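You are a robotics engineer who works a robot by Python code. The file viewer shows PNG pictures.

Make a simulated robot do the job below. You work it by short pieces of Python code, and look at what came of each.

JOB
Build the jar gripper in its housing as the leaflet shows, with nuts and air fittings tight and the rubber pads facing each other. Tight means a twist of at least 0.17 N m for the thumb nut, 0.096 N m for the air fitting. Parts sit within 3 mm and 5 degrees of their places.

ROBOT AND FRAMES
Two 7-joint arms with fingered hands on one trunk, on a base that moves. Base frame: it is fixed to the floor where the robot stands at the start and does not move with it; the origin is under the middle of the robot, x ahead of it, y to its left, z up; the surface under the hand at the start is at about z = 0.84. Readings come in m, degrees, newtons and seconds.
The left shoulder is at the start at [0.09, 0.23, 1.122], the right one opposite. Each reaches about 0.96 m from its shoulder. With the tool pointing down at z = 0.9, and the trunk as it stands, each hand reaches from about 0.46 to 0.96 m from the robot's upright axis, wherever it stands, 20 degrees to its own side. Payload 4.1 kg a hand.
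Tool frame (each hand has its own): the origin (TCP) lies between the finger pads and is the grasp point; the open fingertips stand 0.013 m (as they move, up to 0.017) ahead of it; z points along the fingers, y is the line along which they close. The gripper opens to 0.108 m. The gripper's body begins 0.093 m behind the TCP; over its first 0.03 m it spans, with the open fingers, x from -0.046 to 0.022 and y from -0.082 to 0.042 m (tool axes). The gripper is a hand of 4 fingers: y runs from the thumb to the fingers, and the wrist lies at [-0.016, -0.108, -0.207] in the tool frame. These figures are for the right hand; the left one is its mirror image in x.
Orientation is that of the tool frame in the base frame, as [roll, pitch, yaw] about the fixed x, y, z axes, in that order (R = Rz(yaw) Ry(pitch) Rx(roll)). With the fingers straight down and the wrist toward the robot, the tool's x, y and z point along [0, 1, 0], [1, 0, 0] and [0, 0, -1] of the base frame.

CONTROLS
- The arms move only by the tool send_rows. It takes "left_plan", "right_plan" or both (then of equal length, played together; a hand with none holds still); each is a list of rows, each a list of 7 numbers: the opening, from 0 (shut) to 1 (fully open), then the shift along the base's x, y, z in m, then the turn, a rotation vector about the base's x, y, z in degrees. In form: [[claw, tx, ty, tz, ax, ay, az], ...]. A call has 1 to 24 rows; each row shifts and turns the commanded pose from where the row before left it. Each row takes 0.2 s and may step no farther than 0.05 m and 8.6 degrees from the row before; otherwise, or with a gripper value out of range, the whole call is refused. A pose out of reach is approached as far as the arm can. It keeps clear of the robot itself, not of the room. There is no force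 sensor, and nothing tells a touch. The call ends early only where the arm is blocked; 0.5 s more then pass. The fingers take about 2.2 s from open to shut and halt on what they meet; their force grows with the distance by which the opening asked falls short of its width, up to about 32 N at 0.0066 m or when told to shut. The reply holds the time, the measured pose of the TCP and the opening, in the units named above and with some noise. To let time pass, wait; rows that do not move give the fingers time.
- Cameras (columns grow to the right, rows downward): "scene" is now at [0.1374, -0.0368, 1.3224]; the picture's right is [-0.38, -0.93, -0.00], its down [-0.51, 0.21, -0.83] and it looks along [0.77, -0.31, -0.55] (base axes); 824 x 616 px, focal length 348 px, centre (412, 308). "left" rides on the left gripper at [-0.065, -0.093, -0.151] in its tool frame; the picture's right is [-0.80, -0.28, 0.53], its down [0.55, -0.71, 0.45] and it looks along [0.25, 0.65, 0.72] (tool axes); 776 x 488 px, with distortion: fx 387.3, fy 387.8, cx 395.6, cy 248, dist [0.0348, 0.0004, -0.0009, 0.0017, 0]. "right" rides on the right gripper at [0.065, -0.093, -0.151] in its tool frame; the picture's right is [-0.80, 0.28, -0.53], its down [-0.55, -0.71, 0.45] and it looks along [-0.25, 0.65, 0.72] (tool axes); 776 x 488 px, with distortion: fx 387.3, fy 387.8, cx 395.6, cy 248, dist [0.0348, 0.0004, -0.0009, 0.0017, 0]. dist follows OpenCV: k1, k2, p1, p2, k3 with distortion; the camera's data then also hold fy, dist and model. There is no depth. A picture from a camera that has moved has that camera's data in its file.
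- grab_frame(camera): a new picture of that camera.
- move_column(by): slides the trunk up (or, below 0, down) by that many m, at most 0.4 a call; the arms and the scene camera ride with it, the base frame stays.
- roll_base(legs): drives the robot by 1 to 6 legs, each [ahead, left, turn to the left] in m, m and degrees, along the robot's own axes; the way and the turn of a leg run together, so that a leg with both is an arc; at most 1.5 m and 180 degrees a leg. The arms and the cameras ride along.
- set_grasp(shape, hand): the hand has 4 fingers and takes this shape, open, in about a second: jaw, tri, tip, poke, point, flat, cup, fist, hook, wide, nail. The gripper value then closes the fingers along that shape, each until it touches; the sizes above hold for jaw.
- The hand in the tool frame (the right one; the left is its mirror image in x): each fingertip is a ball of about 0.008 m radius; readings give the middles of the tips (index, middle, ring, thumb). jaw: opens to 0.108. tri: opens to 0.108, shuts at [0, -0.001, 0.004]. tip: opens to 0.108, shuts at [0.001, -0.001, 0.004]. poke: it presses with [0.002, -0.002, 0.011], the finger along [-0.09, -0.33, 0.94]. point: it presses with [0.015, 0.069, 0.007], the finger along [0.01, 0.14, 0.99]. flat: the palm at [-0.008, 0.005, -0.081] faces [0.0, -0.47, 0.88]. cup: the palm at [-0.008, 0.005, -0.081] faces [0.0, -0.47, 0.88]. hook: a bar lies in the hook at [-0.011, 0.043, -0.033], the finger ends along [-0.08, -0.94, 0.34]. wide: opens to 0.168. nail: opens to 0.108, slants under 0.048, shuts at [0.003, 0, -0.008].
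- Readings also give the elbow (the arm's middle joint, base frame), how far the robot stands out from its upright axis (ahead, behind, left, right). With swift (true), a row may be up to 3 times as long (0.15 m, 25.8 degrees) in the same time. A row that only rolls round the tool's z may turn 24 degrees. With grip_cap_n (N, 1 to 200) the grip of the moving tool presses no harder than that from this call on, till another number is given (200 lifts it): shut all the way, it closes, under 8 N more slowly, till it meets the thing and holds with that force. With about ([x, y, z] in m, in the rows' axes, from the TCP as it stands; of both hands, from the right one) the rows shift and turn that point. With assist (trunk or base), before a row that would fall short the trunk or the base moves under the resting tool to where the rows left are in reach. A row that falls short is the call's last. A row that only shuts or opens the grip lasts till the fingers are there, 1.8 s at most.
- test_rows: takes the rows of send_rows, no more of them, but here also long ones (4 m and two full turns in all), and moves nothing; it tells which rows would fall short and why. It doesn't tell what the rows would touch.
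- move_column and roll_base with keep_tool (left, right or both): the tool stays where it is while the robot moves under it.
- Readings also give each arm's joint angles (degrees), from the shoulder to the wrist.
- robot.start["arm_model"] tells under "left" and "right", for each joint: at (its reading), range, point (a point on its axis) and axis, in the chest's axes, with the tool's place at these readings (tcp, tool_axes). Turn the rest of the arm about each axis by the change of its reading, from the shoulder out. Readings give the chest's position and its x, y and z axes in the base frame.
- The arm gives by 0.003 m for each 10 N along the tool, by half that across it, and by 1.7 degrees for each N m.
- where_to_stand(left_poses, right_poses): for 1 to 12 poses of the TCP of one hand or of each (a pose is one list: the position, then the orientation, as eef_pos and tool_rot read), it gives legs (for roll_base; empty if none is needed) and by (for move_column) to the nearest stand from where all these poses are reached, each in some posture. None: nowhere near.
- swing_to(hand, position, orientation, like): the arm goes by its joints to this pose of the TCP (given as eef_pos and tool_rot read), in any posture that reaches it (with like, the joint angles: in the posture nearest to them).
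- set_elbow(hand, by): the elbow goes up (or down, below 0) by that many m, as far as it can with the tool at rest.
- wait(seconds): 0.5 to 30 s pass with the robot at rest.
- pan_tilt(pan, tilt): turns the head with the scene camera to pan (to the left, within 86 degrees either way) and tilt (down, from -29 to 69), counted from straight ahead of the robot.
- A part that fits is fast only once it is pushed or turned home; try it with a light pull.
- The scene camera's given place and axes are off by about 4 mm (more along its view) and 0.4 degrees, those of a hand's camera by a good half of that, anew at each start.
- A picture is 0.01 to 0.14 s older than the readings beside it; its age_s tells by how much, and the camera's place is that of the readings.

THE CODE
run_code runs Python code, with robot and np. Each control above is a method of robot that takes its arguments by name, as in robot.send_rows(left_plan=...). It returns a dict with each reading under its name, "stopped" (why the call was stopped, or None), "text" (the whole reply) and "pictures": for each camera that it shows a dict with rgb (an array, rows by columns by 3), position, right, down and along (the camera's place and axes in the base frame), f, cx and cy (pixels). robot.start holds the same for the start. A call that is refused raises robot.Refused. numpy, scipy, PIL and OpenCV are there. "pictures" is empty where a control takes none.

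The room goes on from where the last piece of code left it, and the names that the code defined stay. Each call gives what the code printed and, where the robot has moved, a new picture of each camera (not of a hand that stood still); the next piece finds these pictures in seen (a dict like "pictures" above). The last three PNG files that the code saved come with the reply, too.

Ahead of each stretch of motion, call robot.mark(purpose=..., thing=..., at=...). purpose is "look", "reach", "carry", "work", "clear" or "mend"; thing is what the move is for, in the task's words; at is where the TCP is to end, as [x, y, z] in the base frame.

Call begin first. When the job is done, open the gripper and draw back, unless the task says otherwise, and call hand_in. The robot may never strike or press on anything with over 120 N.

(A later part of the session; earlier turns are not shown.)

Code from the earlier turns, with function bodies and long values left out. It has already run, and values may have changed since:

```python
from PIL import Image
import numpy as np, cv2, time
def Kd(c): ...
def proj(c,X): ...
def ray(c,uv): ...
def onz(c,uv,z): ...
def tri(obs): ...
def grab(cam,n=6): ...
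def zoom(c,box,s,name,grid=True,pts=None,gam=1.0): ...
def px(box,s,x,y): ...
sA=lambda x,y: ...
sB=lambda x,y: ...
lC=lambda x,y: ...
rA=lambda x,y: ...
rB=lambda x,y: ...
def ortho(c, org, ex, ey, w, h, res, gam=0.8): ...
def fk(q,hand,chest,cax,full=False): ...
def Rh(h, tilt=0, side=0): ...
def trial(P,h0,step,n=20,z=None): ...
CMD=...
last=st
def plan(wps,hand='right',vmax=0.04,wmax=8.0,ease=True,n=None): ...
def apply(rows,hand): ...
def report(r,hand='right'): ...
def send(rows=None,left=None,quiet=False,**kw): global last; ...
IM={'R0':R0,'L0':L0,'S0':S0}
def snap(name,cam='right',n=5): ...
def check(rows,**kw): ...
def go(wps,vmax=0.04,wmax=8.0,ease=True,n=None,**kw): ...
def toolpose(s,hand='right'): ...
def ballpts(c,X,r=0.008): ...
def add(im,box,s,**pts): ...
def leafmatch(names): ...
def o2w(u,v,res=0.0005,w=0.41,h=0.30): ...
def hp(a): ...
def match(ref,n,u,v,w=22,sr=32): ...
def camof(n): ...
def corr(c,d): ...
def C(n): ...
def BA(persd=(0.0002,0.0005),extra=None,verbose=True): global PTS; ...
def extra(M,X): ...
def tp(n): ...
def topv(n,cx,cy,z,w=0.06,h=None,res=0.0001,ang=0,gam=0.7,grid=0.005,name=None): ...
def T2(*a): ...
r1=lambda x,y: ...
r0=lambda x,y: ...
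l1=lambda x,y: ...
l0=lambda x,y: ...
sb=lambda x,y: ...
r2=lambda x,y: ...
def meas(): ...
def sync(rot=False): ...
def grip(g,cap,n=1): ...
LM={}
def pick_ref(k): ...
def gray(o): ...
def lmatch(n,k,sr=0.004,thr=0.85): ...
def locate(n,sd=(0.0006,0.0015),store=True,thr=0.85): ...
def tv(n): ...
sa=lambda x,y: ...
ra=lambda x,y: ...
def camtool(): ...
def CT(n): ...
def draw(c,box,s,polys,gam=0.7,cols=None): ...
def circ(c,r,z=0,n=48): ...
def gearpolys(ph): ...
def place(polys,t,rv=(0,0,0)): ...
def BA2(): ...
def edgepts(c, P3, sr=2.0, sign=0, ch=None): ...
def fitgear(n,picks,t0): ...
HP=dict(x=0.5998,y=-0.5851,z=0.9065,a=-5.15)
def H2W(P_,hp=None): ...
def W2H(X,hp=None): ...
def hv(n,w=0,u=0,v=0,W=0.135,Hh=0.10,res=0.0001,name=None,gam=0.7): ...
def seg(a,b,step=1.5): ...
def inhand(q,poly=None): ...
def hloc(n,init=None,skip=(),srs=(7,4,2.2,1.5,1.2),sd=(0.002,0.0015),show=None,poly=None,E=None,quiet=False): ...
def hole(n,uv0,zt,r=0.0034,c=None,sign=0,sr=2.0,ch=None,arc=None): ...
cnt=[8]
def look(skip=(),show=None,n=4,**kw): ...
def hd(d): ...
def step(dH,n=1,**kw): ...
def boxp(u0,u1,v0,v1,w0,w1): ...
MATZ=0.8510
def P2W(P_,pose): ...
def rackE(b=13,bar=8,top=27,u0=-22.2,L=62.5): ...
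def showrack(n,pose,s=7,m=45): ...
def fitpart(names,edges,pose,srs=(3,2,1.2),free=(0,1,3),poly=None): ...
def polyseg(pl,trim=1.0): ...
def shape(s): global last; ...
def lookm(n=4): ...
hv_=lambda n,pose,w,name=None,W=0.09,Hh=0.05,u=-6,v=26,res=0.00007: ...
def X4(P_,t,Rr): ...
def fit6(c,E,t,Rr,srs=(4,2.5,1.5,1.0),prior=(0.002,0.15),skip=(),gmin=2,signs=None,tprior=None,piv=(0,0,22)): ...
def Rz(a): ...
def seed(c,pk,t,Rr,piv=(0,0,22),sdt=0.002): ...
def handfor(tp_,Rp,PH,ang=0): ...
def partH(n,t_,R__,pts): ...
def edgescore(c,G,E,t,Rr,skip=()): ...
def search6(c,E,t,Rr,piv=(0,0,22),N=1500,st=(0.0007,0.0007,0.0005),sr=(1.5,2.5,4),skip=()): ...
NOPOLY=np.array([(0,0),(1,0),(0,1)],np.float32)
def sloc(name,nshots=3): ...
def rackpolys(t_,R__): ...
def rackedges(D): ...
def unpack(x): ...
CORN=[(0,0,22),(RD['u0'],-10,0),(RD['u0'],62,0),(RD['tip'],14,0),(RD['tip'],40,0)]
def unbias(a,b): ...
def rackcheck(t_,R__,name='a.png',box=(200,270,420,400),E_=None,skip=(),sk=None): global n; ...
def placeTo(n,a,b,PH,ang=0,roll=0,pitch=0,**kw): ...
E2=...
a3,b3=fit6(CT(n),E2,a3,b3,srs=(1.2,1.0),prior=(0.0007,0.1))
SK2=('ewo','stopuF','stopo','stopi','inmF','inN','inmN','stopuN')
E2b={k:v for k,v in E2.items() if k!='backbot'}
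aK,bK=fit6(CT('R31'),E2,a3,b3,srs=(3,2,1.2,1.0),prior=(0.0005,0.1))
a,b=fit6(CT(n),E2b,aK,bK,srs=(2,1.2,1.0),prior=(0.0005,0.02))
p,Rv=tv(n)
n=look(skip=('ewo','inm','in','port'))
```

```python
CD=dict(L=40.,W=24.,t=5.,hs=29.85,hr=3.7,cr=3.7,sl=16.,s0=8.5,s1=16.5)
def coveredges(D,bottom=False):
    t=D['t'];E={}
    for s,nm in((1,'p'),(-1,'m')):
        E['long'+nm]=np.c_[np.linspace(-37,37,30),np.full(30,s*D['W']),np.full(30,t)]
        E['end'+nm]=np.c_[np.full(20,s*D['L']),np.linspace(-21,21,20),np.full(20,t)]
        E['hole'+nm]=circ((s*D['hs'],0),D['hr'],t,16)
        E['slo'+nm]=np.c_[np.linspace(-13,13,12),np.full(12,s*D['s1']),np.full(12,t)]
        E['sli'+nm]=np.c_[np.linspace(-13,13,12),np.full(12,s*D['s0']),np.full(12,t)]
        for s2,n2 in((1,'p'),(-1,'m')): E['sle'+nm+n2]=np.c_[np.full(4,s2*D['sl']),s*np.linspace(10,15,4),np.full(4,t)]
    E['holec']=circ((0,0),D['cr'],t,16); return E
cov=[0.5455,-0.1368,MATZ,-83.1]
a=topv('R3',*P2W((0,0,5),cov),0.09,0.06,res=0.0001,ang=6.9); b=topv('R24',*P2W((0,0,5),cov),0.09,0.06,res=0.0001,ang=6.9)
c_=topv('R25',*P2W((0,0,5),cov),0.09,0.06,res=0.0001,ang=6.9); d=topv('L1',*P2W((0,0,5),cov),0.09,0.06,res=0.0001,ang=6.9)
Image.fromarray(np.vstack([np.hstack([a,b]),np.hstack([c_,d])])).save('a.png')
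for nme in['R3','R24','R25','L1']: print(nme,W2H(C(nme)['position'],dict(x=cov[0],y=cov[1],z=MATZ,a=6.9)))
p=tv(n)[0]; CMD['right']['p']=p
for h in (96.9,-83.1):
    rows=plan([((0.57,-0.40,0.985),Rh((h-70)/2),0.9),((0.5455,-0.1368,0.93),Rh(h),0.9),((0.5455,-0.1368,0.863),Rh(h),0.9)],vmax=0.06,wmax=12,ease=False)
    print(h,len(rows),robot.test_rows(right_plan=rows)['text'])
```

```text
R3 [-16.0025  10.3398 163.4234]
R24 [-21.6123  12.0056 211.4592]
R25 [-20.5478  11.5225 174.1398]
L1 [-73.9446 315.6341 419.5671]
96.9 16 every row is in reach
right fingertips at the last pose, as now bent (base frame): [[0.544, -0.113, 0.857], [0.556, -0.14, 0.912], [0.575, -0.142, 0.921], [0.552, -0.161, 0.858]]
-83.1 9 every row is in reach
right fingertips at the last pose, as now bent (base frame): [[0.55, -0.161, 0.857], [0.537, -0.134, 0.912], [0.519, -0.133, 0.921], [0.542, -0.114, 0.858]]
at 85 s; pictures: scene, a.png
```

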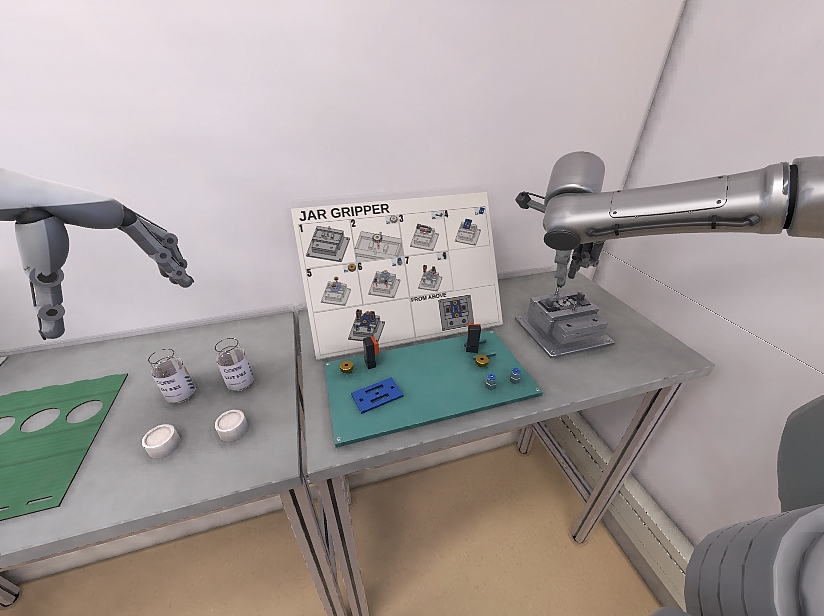

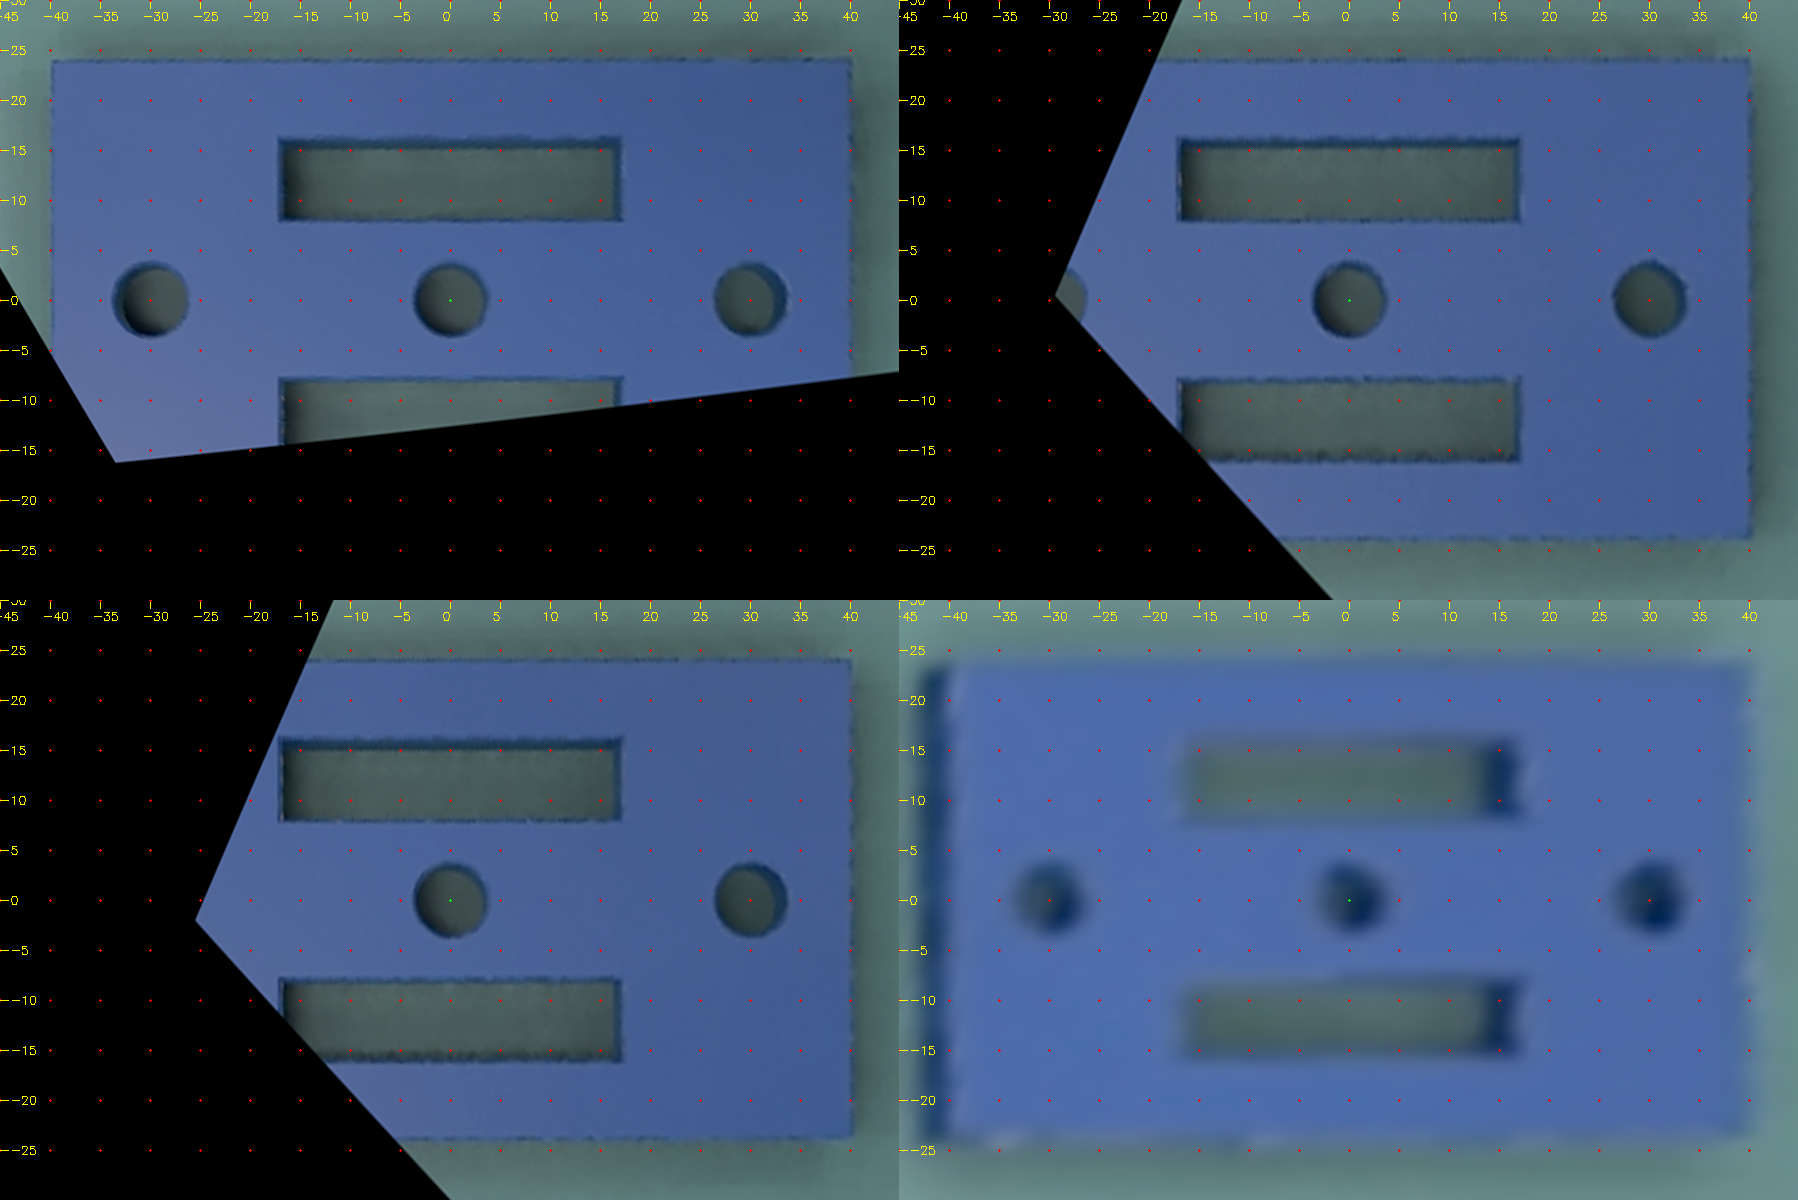

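```python
CD.update(sl=17.,s0=8.,s1=16.,hs=29.9)
robot.mark(purpose='reach',thing='cover',at=[0.5455,-0.1368,0.862])
shape('tri')
R=Rh(-83.1); T=np.array([0.5455,-0.1368,0.862])
r=go([((0.57,-0.40,0.975),Rh(-75),0.9),((0.548,-0.17,0.94),R,0.88),(T+[0,0,0.03],R,0.87)]); print(r['right_fingertips'])
cnt[0]+=1; n='R%d'%cnt[0]; snap(n,n=4)
EC=coveredges(CD)
def ploc(n,edges,pose,srs=(6,4,2.2,1.5,1.2),sd=(0.002,0.0012),poly=None,init=None):
    global HP
    keep=HP; HP=dict(x=pose[0],y=pose[1],z=pose[2],a=pose[3])
    try: hloc(n,init=init,E=edges,srs=srs,sd=sd,poly=poly)
    finally: HP=keep
OPENPOLY=np.array([(776,205),(545,128),(490,130),(425,180),(385,230),(395,265),(425,285),(390,370),(345,405),(325,490),(776,490)],np.float32)
ploc(n,EC,cov,poly=OPENPOLY,init=(0,0,0)); print(tv(n)[0])
p,R_=tv(n)
Image.fromarray(draw(C(n),(220,170,480,488),4,[P2W(v,cov) for v in EC.values()]+[np.array([p+R_@np.array(f),p+R_@(np.array(f)+[0,0,p[2]-0.862])]) for f in np.array(r['right_fingertips'])[[0,1,3]]])).save('a.png')
```

```text
tri 0.1026 [[0.0083, 0.0607, 0.0045], [-0.0097, 0.0573, 0.0037], [-0.0266, -0.0073, -0.0604], [-0.0071, -0.0604, 0.0019]] [0.5989, -0.5685, 0.975]
t 89.7 stop None pos [ 0.545  -0.139   0.8893] err mm [-0.5 -2.2 -2.7] rot err [0.  0.  0.1] w 0.0922 q [126.1, 33.4, -124.8, 121.0, 107.0, -74.6, 172.9] elb [0.4004, -0.2471, 1.3487]
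[[0.0096, 0.0553, 0.0044], [-0.0102, 0.0553, 0.0037], [-0.0266, -0.0073, -0.0604], [-0.0073, -0.0549, 0.0027]]
R36 pts 192 med 0.2 tcp(H) [ 2.61 -1.91 40.55] vis-raw [-1.28 -1.45 -1.14] vis-eef [-1.08 -0.62  2.25] rot [-0.01  0.01  0.01]
[ 0.5439 -0.1396  0.8916]
at 90 s; pictures: scene, right, a.png
```

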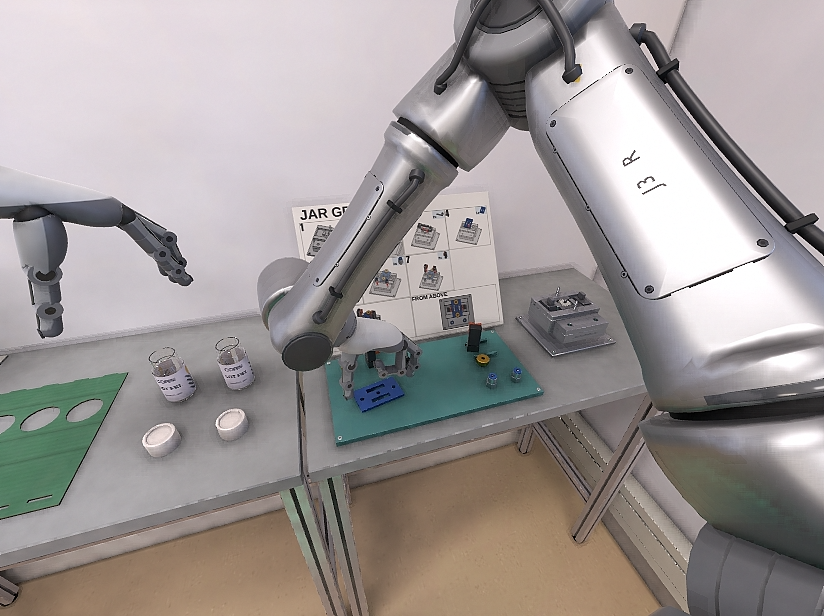

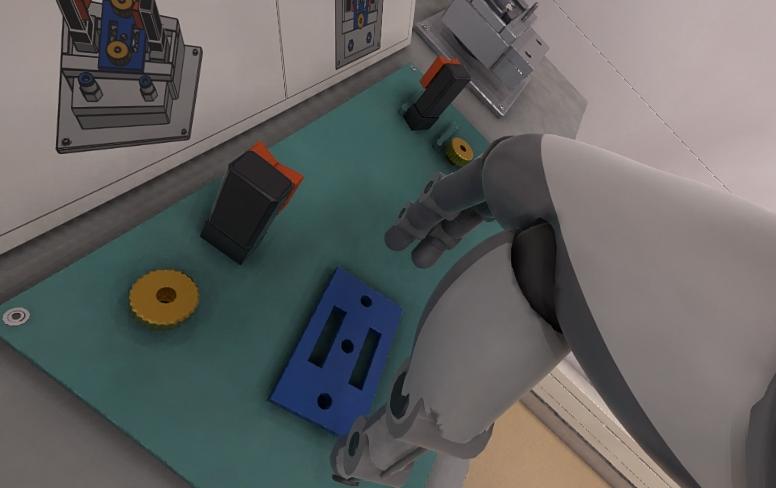

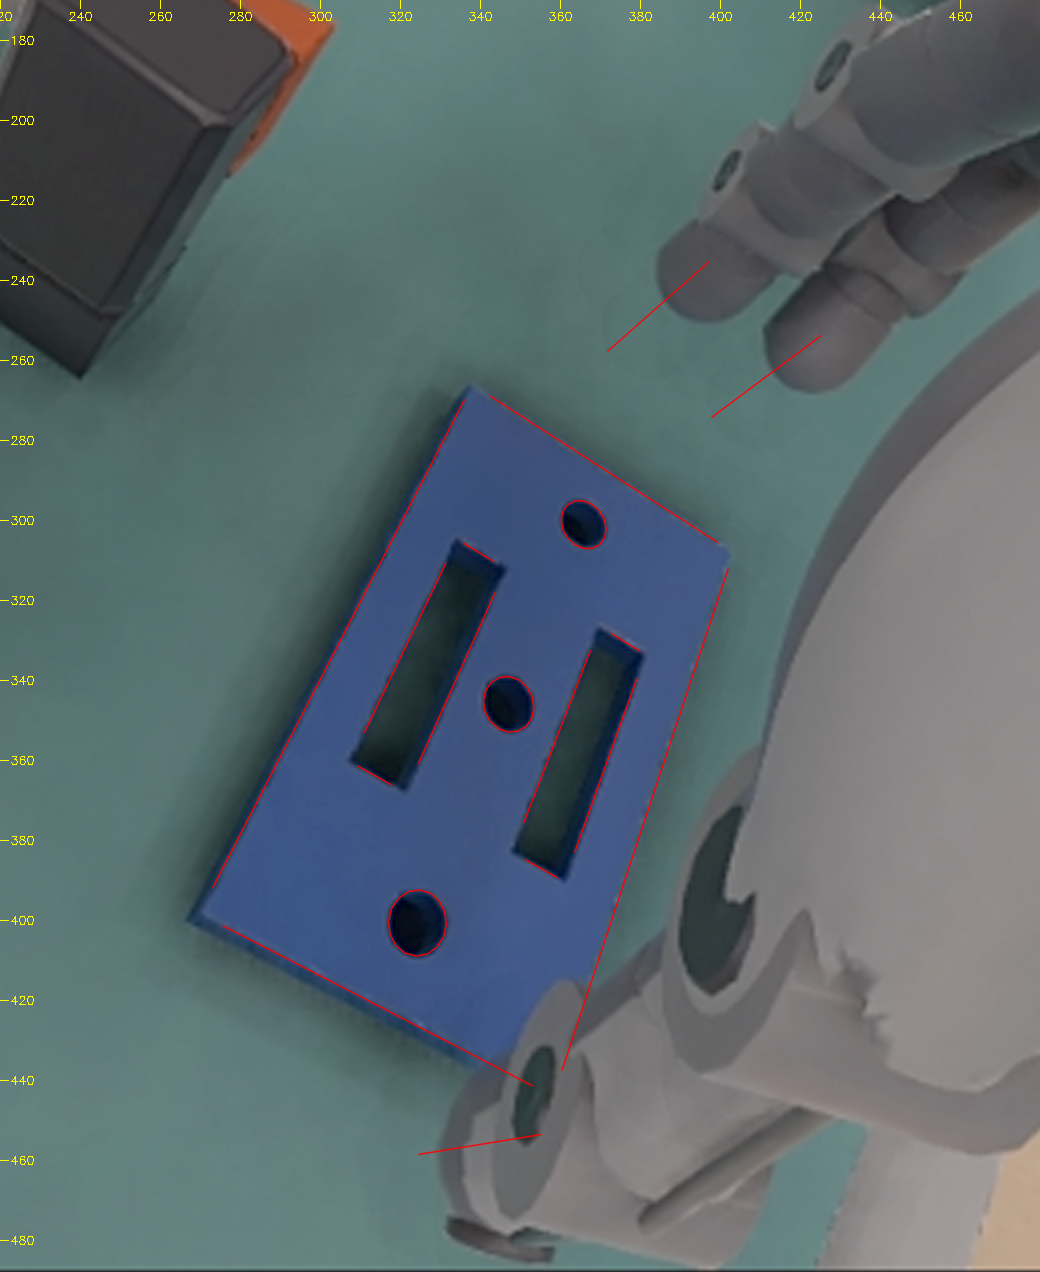

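```python
CMD['right']['p']=p; R=Rh(-83.1); T=np.array([0.5455,-0.1368,0.8622])+0.005*R[:,0]
r=go([(T+[0,0,0.01],R,0.84),(T,R,0.81)],vmax=0.008); print(r['right_fingertips'])
cnt[0]+=1; n='R%d'%cnt[0]; snap(n,n=4); ploc(n,EC,cov,poly=OPENPOLY,init=(0,0,0)); print(tv(n)[0]-T)
zoom(IM[n],(230,190,470,488),4,'a.png',gam=0.6);
```

```text
t 91.3 stop None pos [ 0.5554 -0.1322  0.8619] err mm [ 4.9  4.  -0.3] rot err [-0.4 -0.   0.1] w 0.0863 q [125.9, 27.6, -129.7, 118.1, 107.5, -68.7, 172.9] elb [0.4096, -0.2104, 1.3355]
[[0.0095, 0.0524, 0.004], [-0.0096, 0.0527, 0.0041], [-0.0266, -0.0073, -0.0604], [-0.0058, -0.052, 0.0028]]
R37 pts 113 med 0.29 tcp(H) [-2.21  7.17 11.55] vis-raw [-1.83 -0.46  0.59] vis-eef [-3.05 -1.55  0.65] rot [-0.    0.01  0.01]
[0.0019 0.0025 0.0003]
at 91 s; pictures: scene, right, a.png
```

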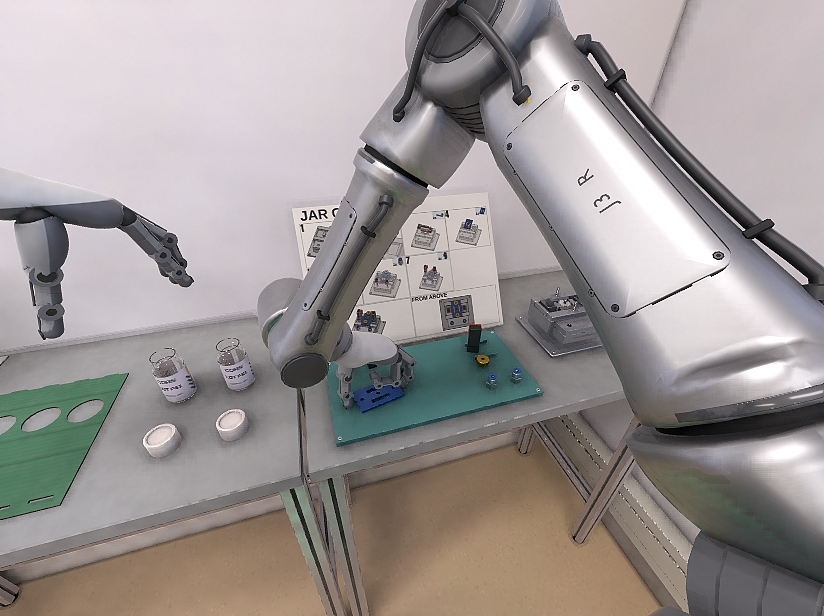

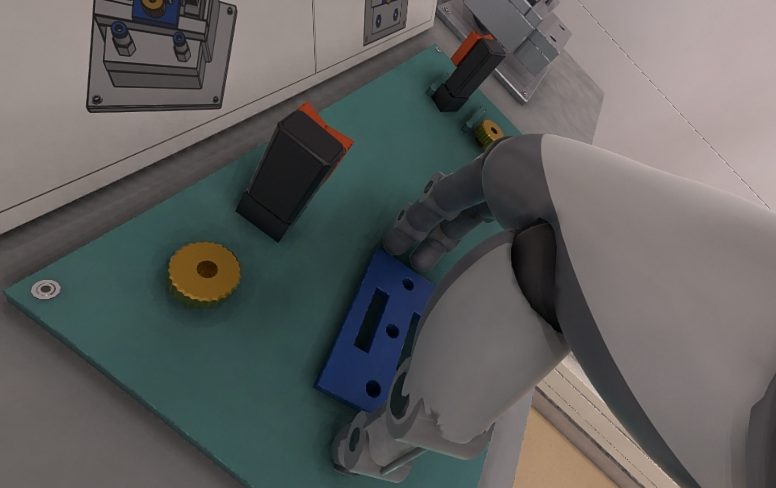

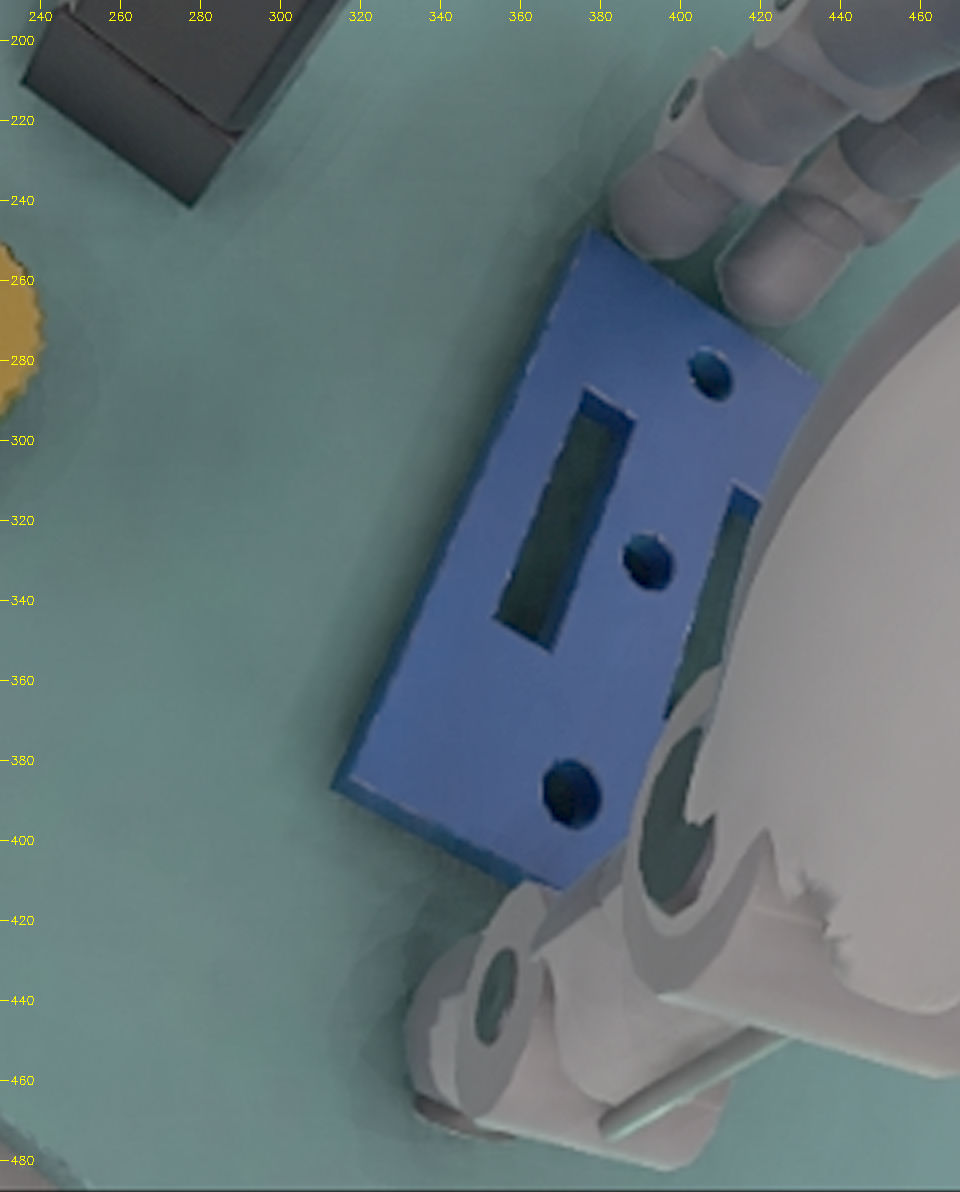

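```python
CMD['right']['p']=tv(n)[0]
d=-0.0012*R[:,0]+0.0012*R[:,1]+[0,0,-0.0013]
r=send([[0.81,*d,0,0,0],[0,0,0,0,0,0,0],[0,0,0,0,0,0,0]],grip_cap_n=10); print(r['right_fingertips'])
cnt[0]+=1; n='R%d'%cnt[0]; snap(n,n=4); nG3=n
ECv={k:v for k,v in EC.items() if k in('longp','endp','endm','holep','holem','holec','slop','slip','slepp','slepm')}
ECv['endp']=np.c_[np.full(8,40.),np.linspace(12,22,8),np.full(8,5.)]; ECv['endm']=np.c_[np.full(14,-40.),np.linspace(3,21,14),np.full(14,5.)]
ECv['endp2']=np.c_[np.full(6,40.),np.linspace(-15,-9,6),np.full(6,5.)]
p,R_=tv('R37'); aC=R_.T@(np.array(cov[:3])-p); bC=R_.T@Rz(cov[3])
aC,bC=search6(CT(n),ECv,aC,bC,piv=(0,0,5),st=(0.0015,0.0015,0.0007),sr=(0.5,0.5,1.5)); aC,bC=fit6(CT(n),ECv,aC,bC,srs=(1.5,1.2,1.0),piv=(0,0,5),prior=(0.001,0.01))
print(X4([(0,0,5),(40,0,5),(-40,0,5),(0,24,5)],aC,bC))
Image.fromarray(draw(CT(n),(290,200,470,488),4.5,[X4(P_,aC,bC) for P_ in ECv.values()],gam=0.6)).save('a.png')
```

```text
t 92.6 stop None pos [ 0.5538 -0.1359  0.8627] err mm [ 2.5 -0.8  1.5] rot err [-0.5 -0.1  0.2] w 0.0791 q [126.7, 27.1, -130.7, 118.3, 107.9, -67.7, 172.6] elb [0.4064, -0.2069, 1.3388]
[[0.0093, 0.0457, 0.0047], [-0.0084, 0.0465, 0.0042], [-0.0266, -0.0073, -0.0604], [-0.0053, -0.048, 0.003]]
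code45:6: RuntimeWarning: invalid value encountered in divide
  q=proj(c,X4(P_,t,Rr)); d=q[-1]-q[0]; nr=np.array([d[1],-d[0]])/np.linalg.norm(d)
search [-0.69  0.64 -1.22] [0.3 0.3 2.4] nan
fit6 n 18 med 0.28 dx [-0.    0.   -0.03] dr [ 0.05  0.02 -0.49] sd [0.27 0.48 0.7 ] [0.46 0.56 0.25]
[[-0.0079  0.0028  0.0053]
 [-0.0093  0.0428  0.0057]
 [-0.0064 -0.0372  0.0049]
 [ 0.0161  0.0037  0.0052]]
at 93 s; pictures: scene, right, a.png
```

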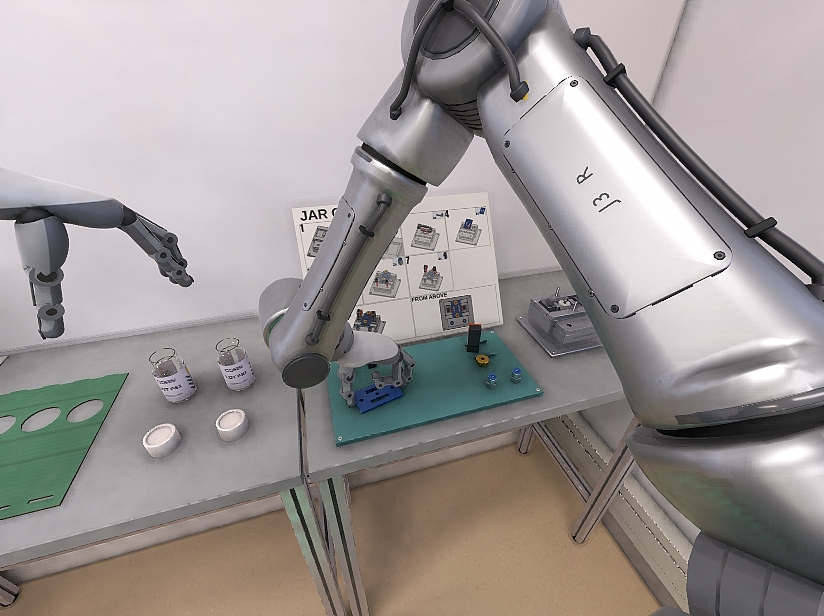

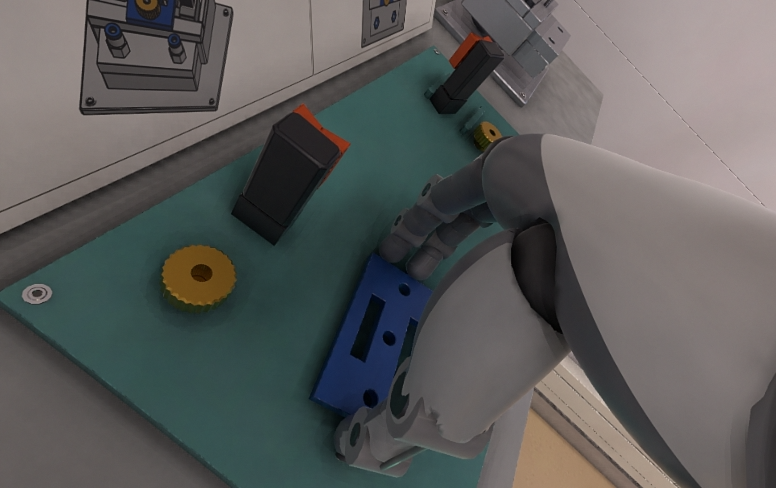

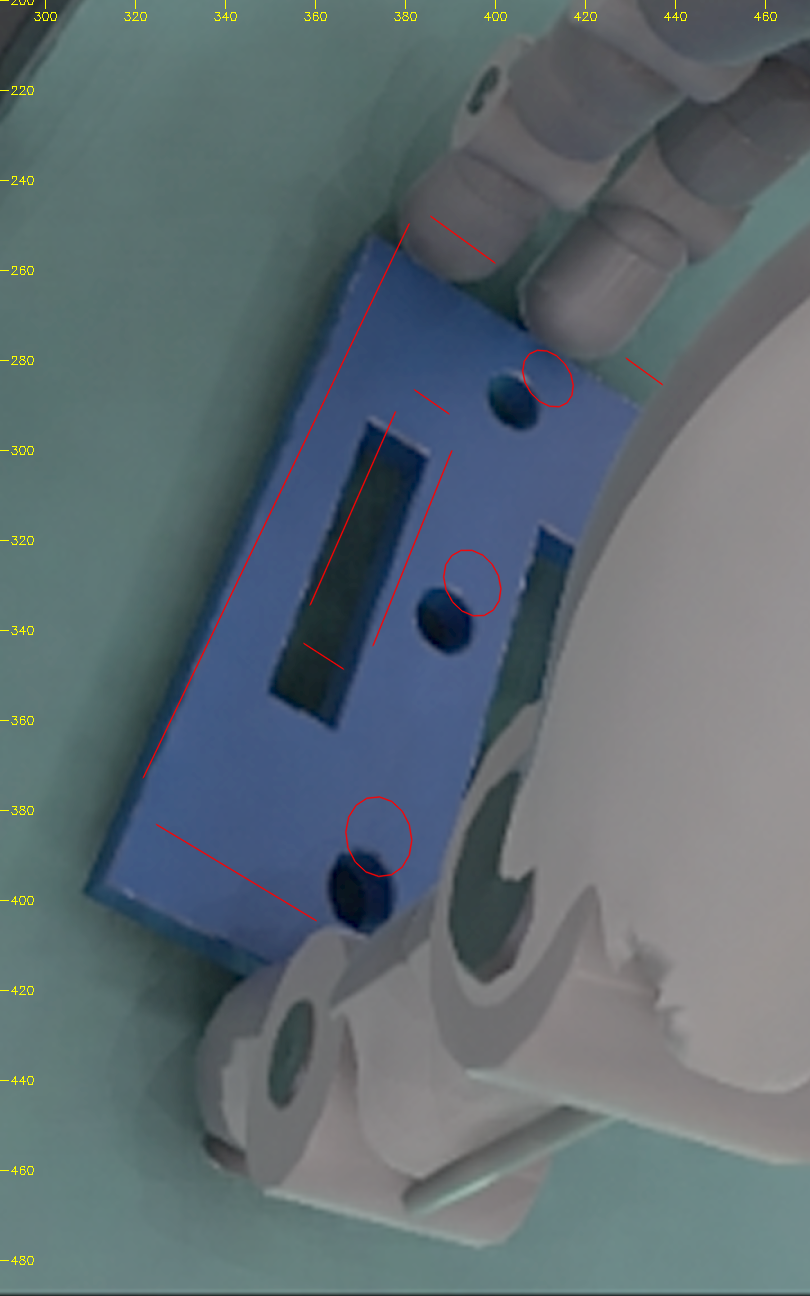

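```python
def edgescore(c,G,E,t,Rr,skip=()):
    tot=0
    for k,P_ in E.items():
        if any(k.startswith(s) for s in skip): continue
        q=proj(c,X4(P_,t,Rr)); d=np.gradient(q,axis=0); d/=np.linalg.norm(d,axis=1)[:,None]+1e-9
        q=q.astype(np.float32)[None]
        gx=cv2.remap(G[0],q[...,0],q[...,1],cv2.INTER_LINEAR)[0];gy=cv2.remap(G[1],q[...,0],q[...,1],cv2.INTER_LINEAR)[0]
        tot+=np.sqrt(np.abs(gx*d[:,1]-gy*d[:,0])).sum()
    return tot
def blue(n):
    c=CT(n); im=c['rgb'].astype(np.float32); v=np.clip(2*(im[...,2]-0.5*im[...,1]-0.3*im[...,0]),0,255).astype(np.uint8); return dict(c,rgb=np.dstack([v]*3))
aC=R_.T@(np.array(cov[:3])-p); bC=R_.T@Rz(cov[3])
aC,bC=seed(CT(n),[((29.9,0,5),(404,289.3)),((0,0,5),(388.7,337.8)),((-29.9,0,5),(370.3,398)),((40,24,5),(373,252.3)),((-40,24,5),(313.3,396.5)),((17,16,5),(372,293)),((-17,8,5),(364.3,361.8))],aC,bC,piv=(0,0,5),sdt=0.003)
ECv['longp']=np.c_[np.linspace(-37,37,30),np.full(30,24.),np.full(30,5.)]
aC,bC=fit6(blue(n),ECv,aC,bC,srs=(1.5,1.2,1.0),piv=(0,0,5),prior=(0.002,0.05)); CC=[(0,0,5),(40,0,5),(-40,0,5),(0,24,5)]; print(X4(CC,aC,bC))
robot.mark(purpose='carry',thing='cover',at=H2W((0,0,12)).tolist())
CMD['right']['p']=np.array(last['right_eef_pos'])
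r=send([[0,0,0,0.003,0,0,0],[0,0,0,0.005,0,0,0],[0,0,0,0.006,0,0,0],[0,0,0,0.004,0,0,0]]); print(r['right_fingertips'])
cnt[0]+=1; n='R%d'%cnt[0]; snap(n,n=4)
a,b=search6(blue(n),ECv,aC,bC,piv=(0,0,5),st=(0.001,0.001,0.001),sr=(1,2,1)); a,b=fit6(blue(n),ECv,a,b,srs=(1.5,1.2,1.0),piv=(0,0,5),prior=(0.002,0.05)); print(X4(CC,a,b))
Image.fromarray(np.hstack([draw(CT(k),(290,200,470,488),4,[X4(P_,*ab) for P_ in ECv.values()],gam=0.6) for k,ab in((nG3,(aC,bC)),(n,(a,b)))])).save('a.png')
```

```text
seed [ 0.16 -4.03  0.51] [ 0.1 -0.  -1.4] 1.8005874068182925
fit6 n 125 med 0.25 dx [ 0.19 -0.24 -0.48] dr [ 0.49 -0.12  0.18] sd [0.18 0.26 0.46] [0.29 0.41 0.14]
[[-0.0068 -0.0021  0.0066]
 [-0.0061  0.0379  0.0072]
 [-0.0076 -0.0421  0.006 ]
 [ 0.0172 -0.0026  0.0067]]
t 93.9 stop None pos [ 0.5515 -0.1345  0.8779] err mm [-2.3  1.4 -2.8] rot err [ 0.  -0.2  0.1] w 0.0558 q [128.2, 28.6, -129.9, 119.0, 109.1, -68.5, 171.5] elb [0.4021, -0.2136, 1.3532]
[[0.0087, 0.0375, 0.004], [-0.009, 0.0334, 0.0048], [-0.0268, -0.0072, -0.0607], [-0.0031, -0.0352, 0.0036]]
search [-1.76 -0.4  -0.31] [ 0.3 -1.7  0.5] 673.0
fit6 n 41 med 0.21 dx [-0.05  0.37  1.17] dr [-1.68  2.04 -0.18] sd [0.41 0.54 0.96] [0.7  1.27 0.33]
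[[-0.0086 -0.0021  0.0074]
 [-0.0082  0.0378  0.0071]
 [-0.0091 -0.0421  0.0078]
 [ 0.0154 -0.0024  0.0074]]
at 94 s; pictures: scene, right, a.png
```

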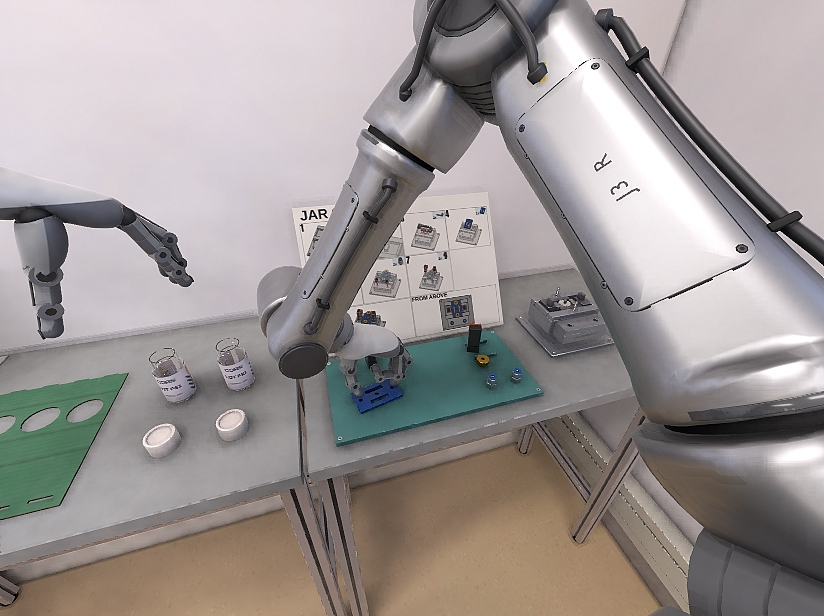

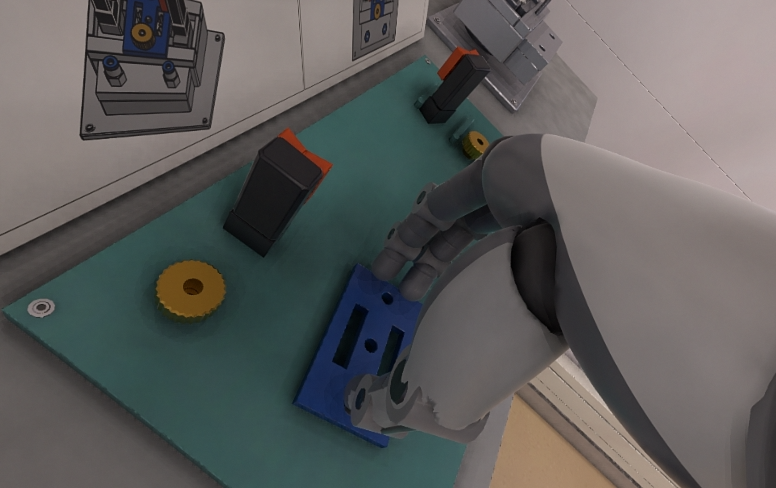

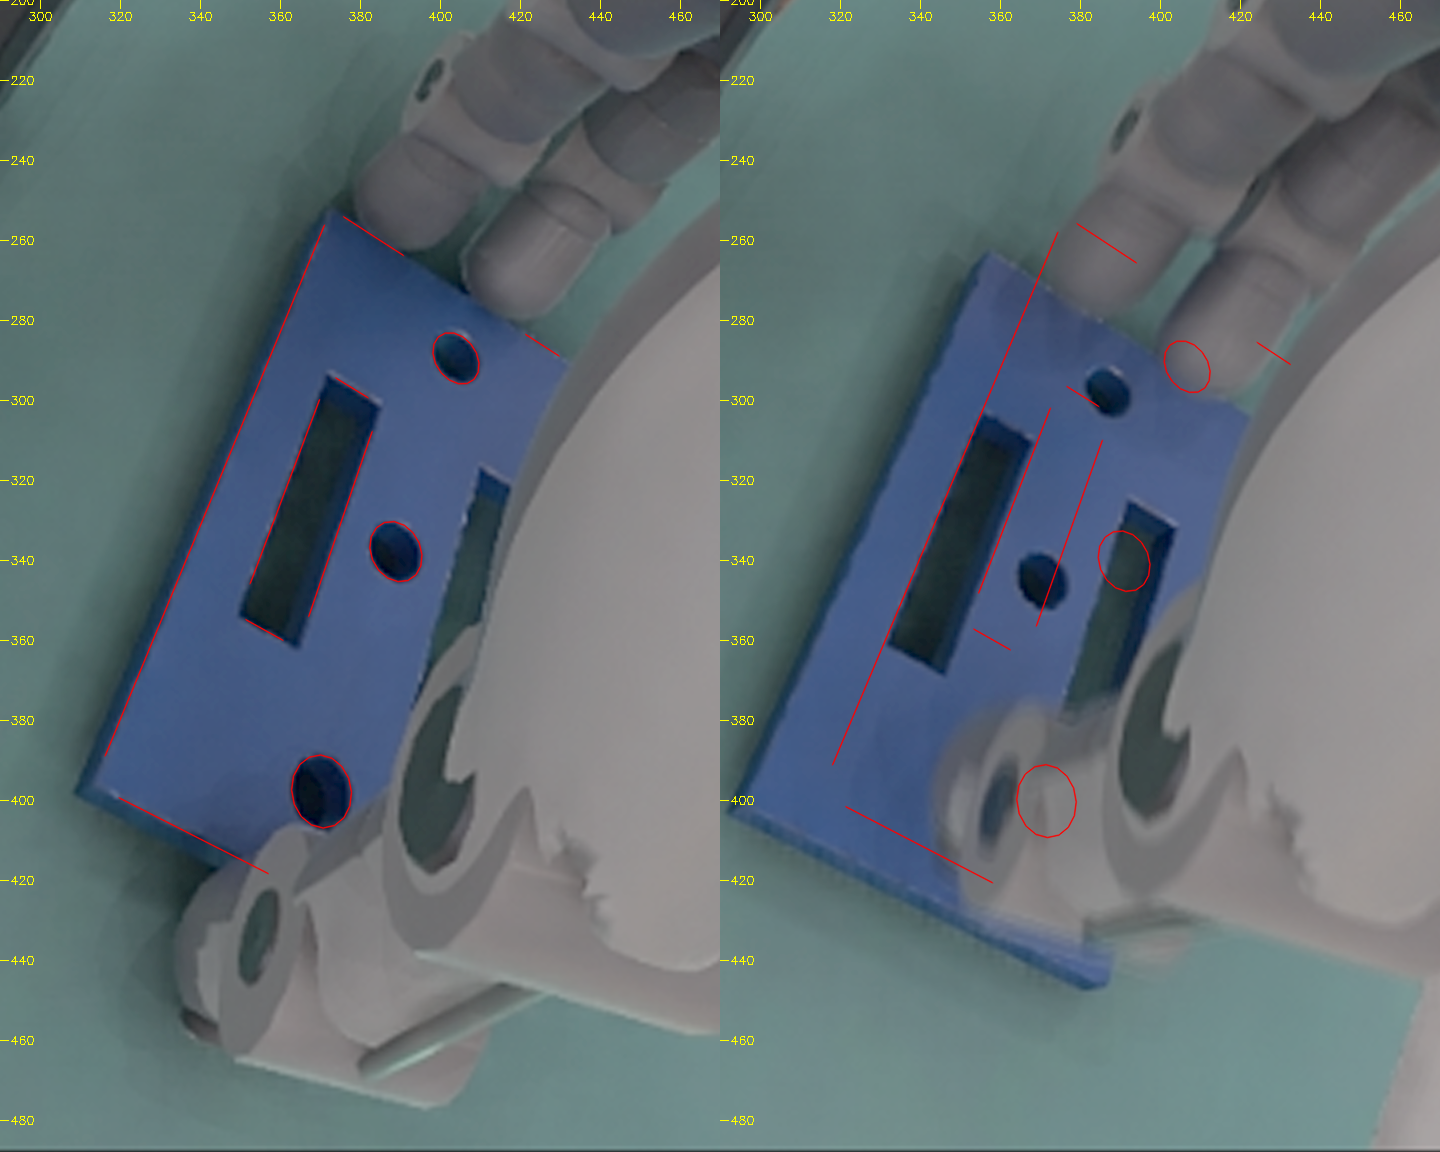

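```python
locate(n,sd=(0.0015,0.0012),store=False)
for k in('cov_h0','cov_h1','cov_h2'): LM.pop(k,None)
locate(n,sd=(0.0015,0.0012),store=False); p,R_=tv(n); print(p,p-last['right_eef_pos'])
h1=onz(C(n),(370.6,345.2),0.856); h2=onz(C(n),(387,298),0.856); print(h1,h2)
cov=fitpart([n],[EC[k] for k in('longp','endp','holep','holec','slop','slip','slepp','slepm')]+[ECv['endm']],[h1[0],h1[1],MATZ,np.degrees(np.arctan2(*(h2-h1)[1::-1]))],poly=NOPOLY)
mf=PTS['mat_fl']-PTS['mat_nl']; mf/=np.linalg.norm(mf); mr=PTS['mat_nr']-PTS['mat_nl']; mr/=np.linalg.norm(mr)
corner=PTS['mat_nl']-0.007*(mf+mr); bis=(mf+mr)/np.sqrt(2); cc=corner+0.023*bis; hb=np.degrees(np.arctan2(bis[1],bis[0]))+90; print(corner,cc,hb)
topv('L1',cc[0],cc[1],0.851,0.14,0.14,res=0.00015,name='a.png',grid=0.01)
CMD['right']['p']=p; CMD['right']['g']=0.55
R=Rh(cov[3]); T=np.array([cov[0],cov[1],0.8622])+0.003*R[:,0]
Rb=Rh(hb); Tb=np.array([cc[0],cc[1],0.8622])+0.003*Rb[:,0]
rows=plan([(T,R,0.8),(Tb,Rb,0.8)],vmax=0.05,wmax=8.5,ease=False); print(len(rows),robot.test_rows(right_plan=rows)['text'])
```

```text
R39 n 6 ['mat_fl', 'nutL', 'nutR'] rms 0.23 tcp raw [ 0.552  -0.1349  0.8783] vis-raw mm [-1.01 -0.72  0.15] rot [0.07 0.02 0.01]
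R39 n 6 ['mat_fl', 'nutL', 'nutR'] rms 0.23 tcp raw [ 0.552  -0.1349  0.8783] vis-raw mm [-1.01 -0.72  0.15] rot [0.07 0.02 0.01]
[ 0.551  -0.1356  0.8785] [-0.0005 -0.0011  0.0006]
[ 0.5454 -0.1342  0.856 ] [ 0.5496 -0.164   0.856 ]
fit [  0.5455  -0.1341   0.851  -82.0054] med 0.25 129
[ 0.4769 -0.0475  0.8514] [ 0.4916 -0.0651  0.8514] 39.94487808478955
15 every row is in reach
right fingertips at the last pose, as now bent (base frame): [[0.49, -0.052, 0.856], [0.505, -0.063, 0.857], [0.502, -0.089, 0.921], [0.482, -0.07, 0.858]]
at 96 s; pictures: scene, right, a.png
```

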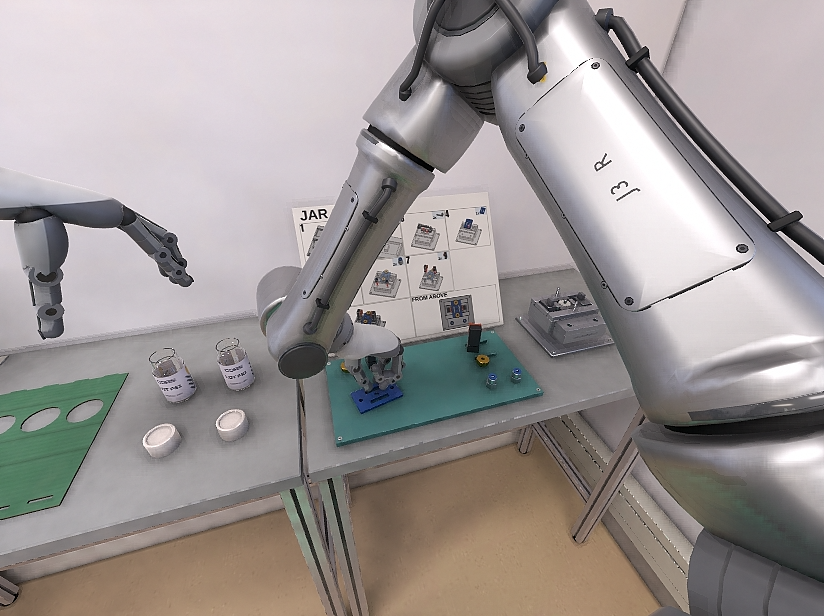

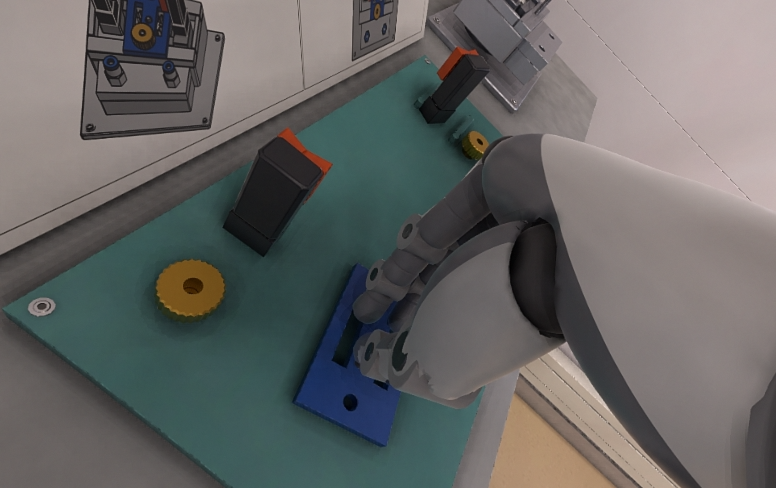

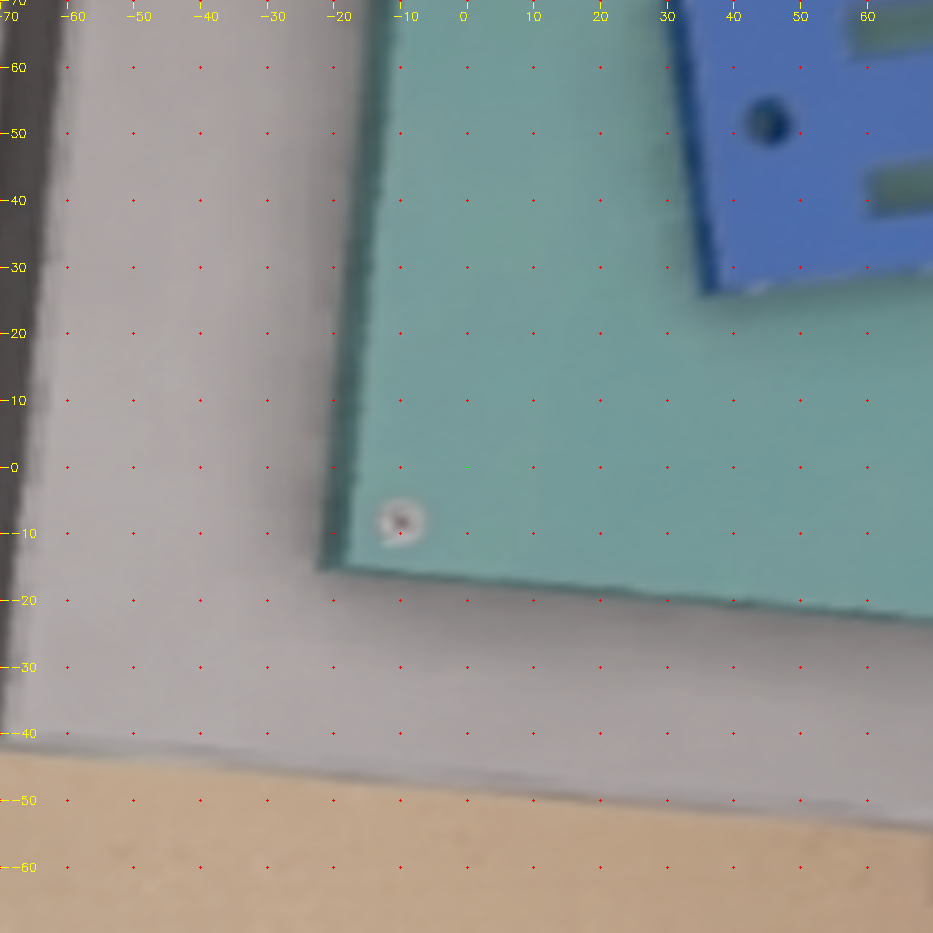

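```python
print(CMD)
s=robot.grab_frame(camera='scene'); r=robot.grab_frame(camera='right')
from PIL import Image
Image.fromarray(s['pictures']['scene']['rgb']).save('s.png'); Image.fromarray(r['pictures']['right']['rgb']).save('r.png')
print(r['text'])
```

```text
{'right': {'p': array([ 0.551 , -0.1356,  0.8785]), 'R': array([[ 0.9928,  0.1201, -0.    ],
       [ 0.1201, -0.9928, -0.    ],
       [ 0.    ,  0.    , -1.    ]]), 'g': 0.55}, 'left': {'p': array([0.5416, 0.1368, 1.1181]), 'R': array([[ 0.7782,  0.628 , -0.0041],
       [ 0.628 , -0.7782, -0.0033],
       [-0.0052,  0.    , -1.    ]]), 'g': 1.0}}
taken
at 96 s; pictures: s.png, r.png
```

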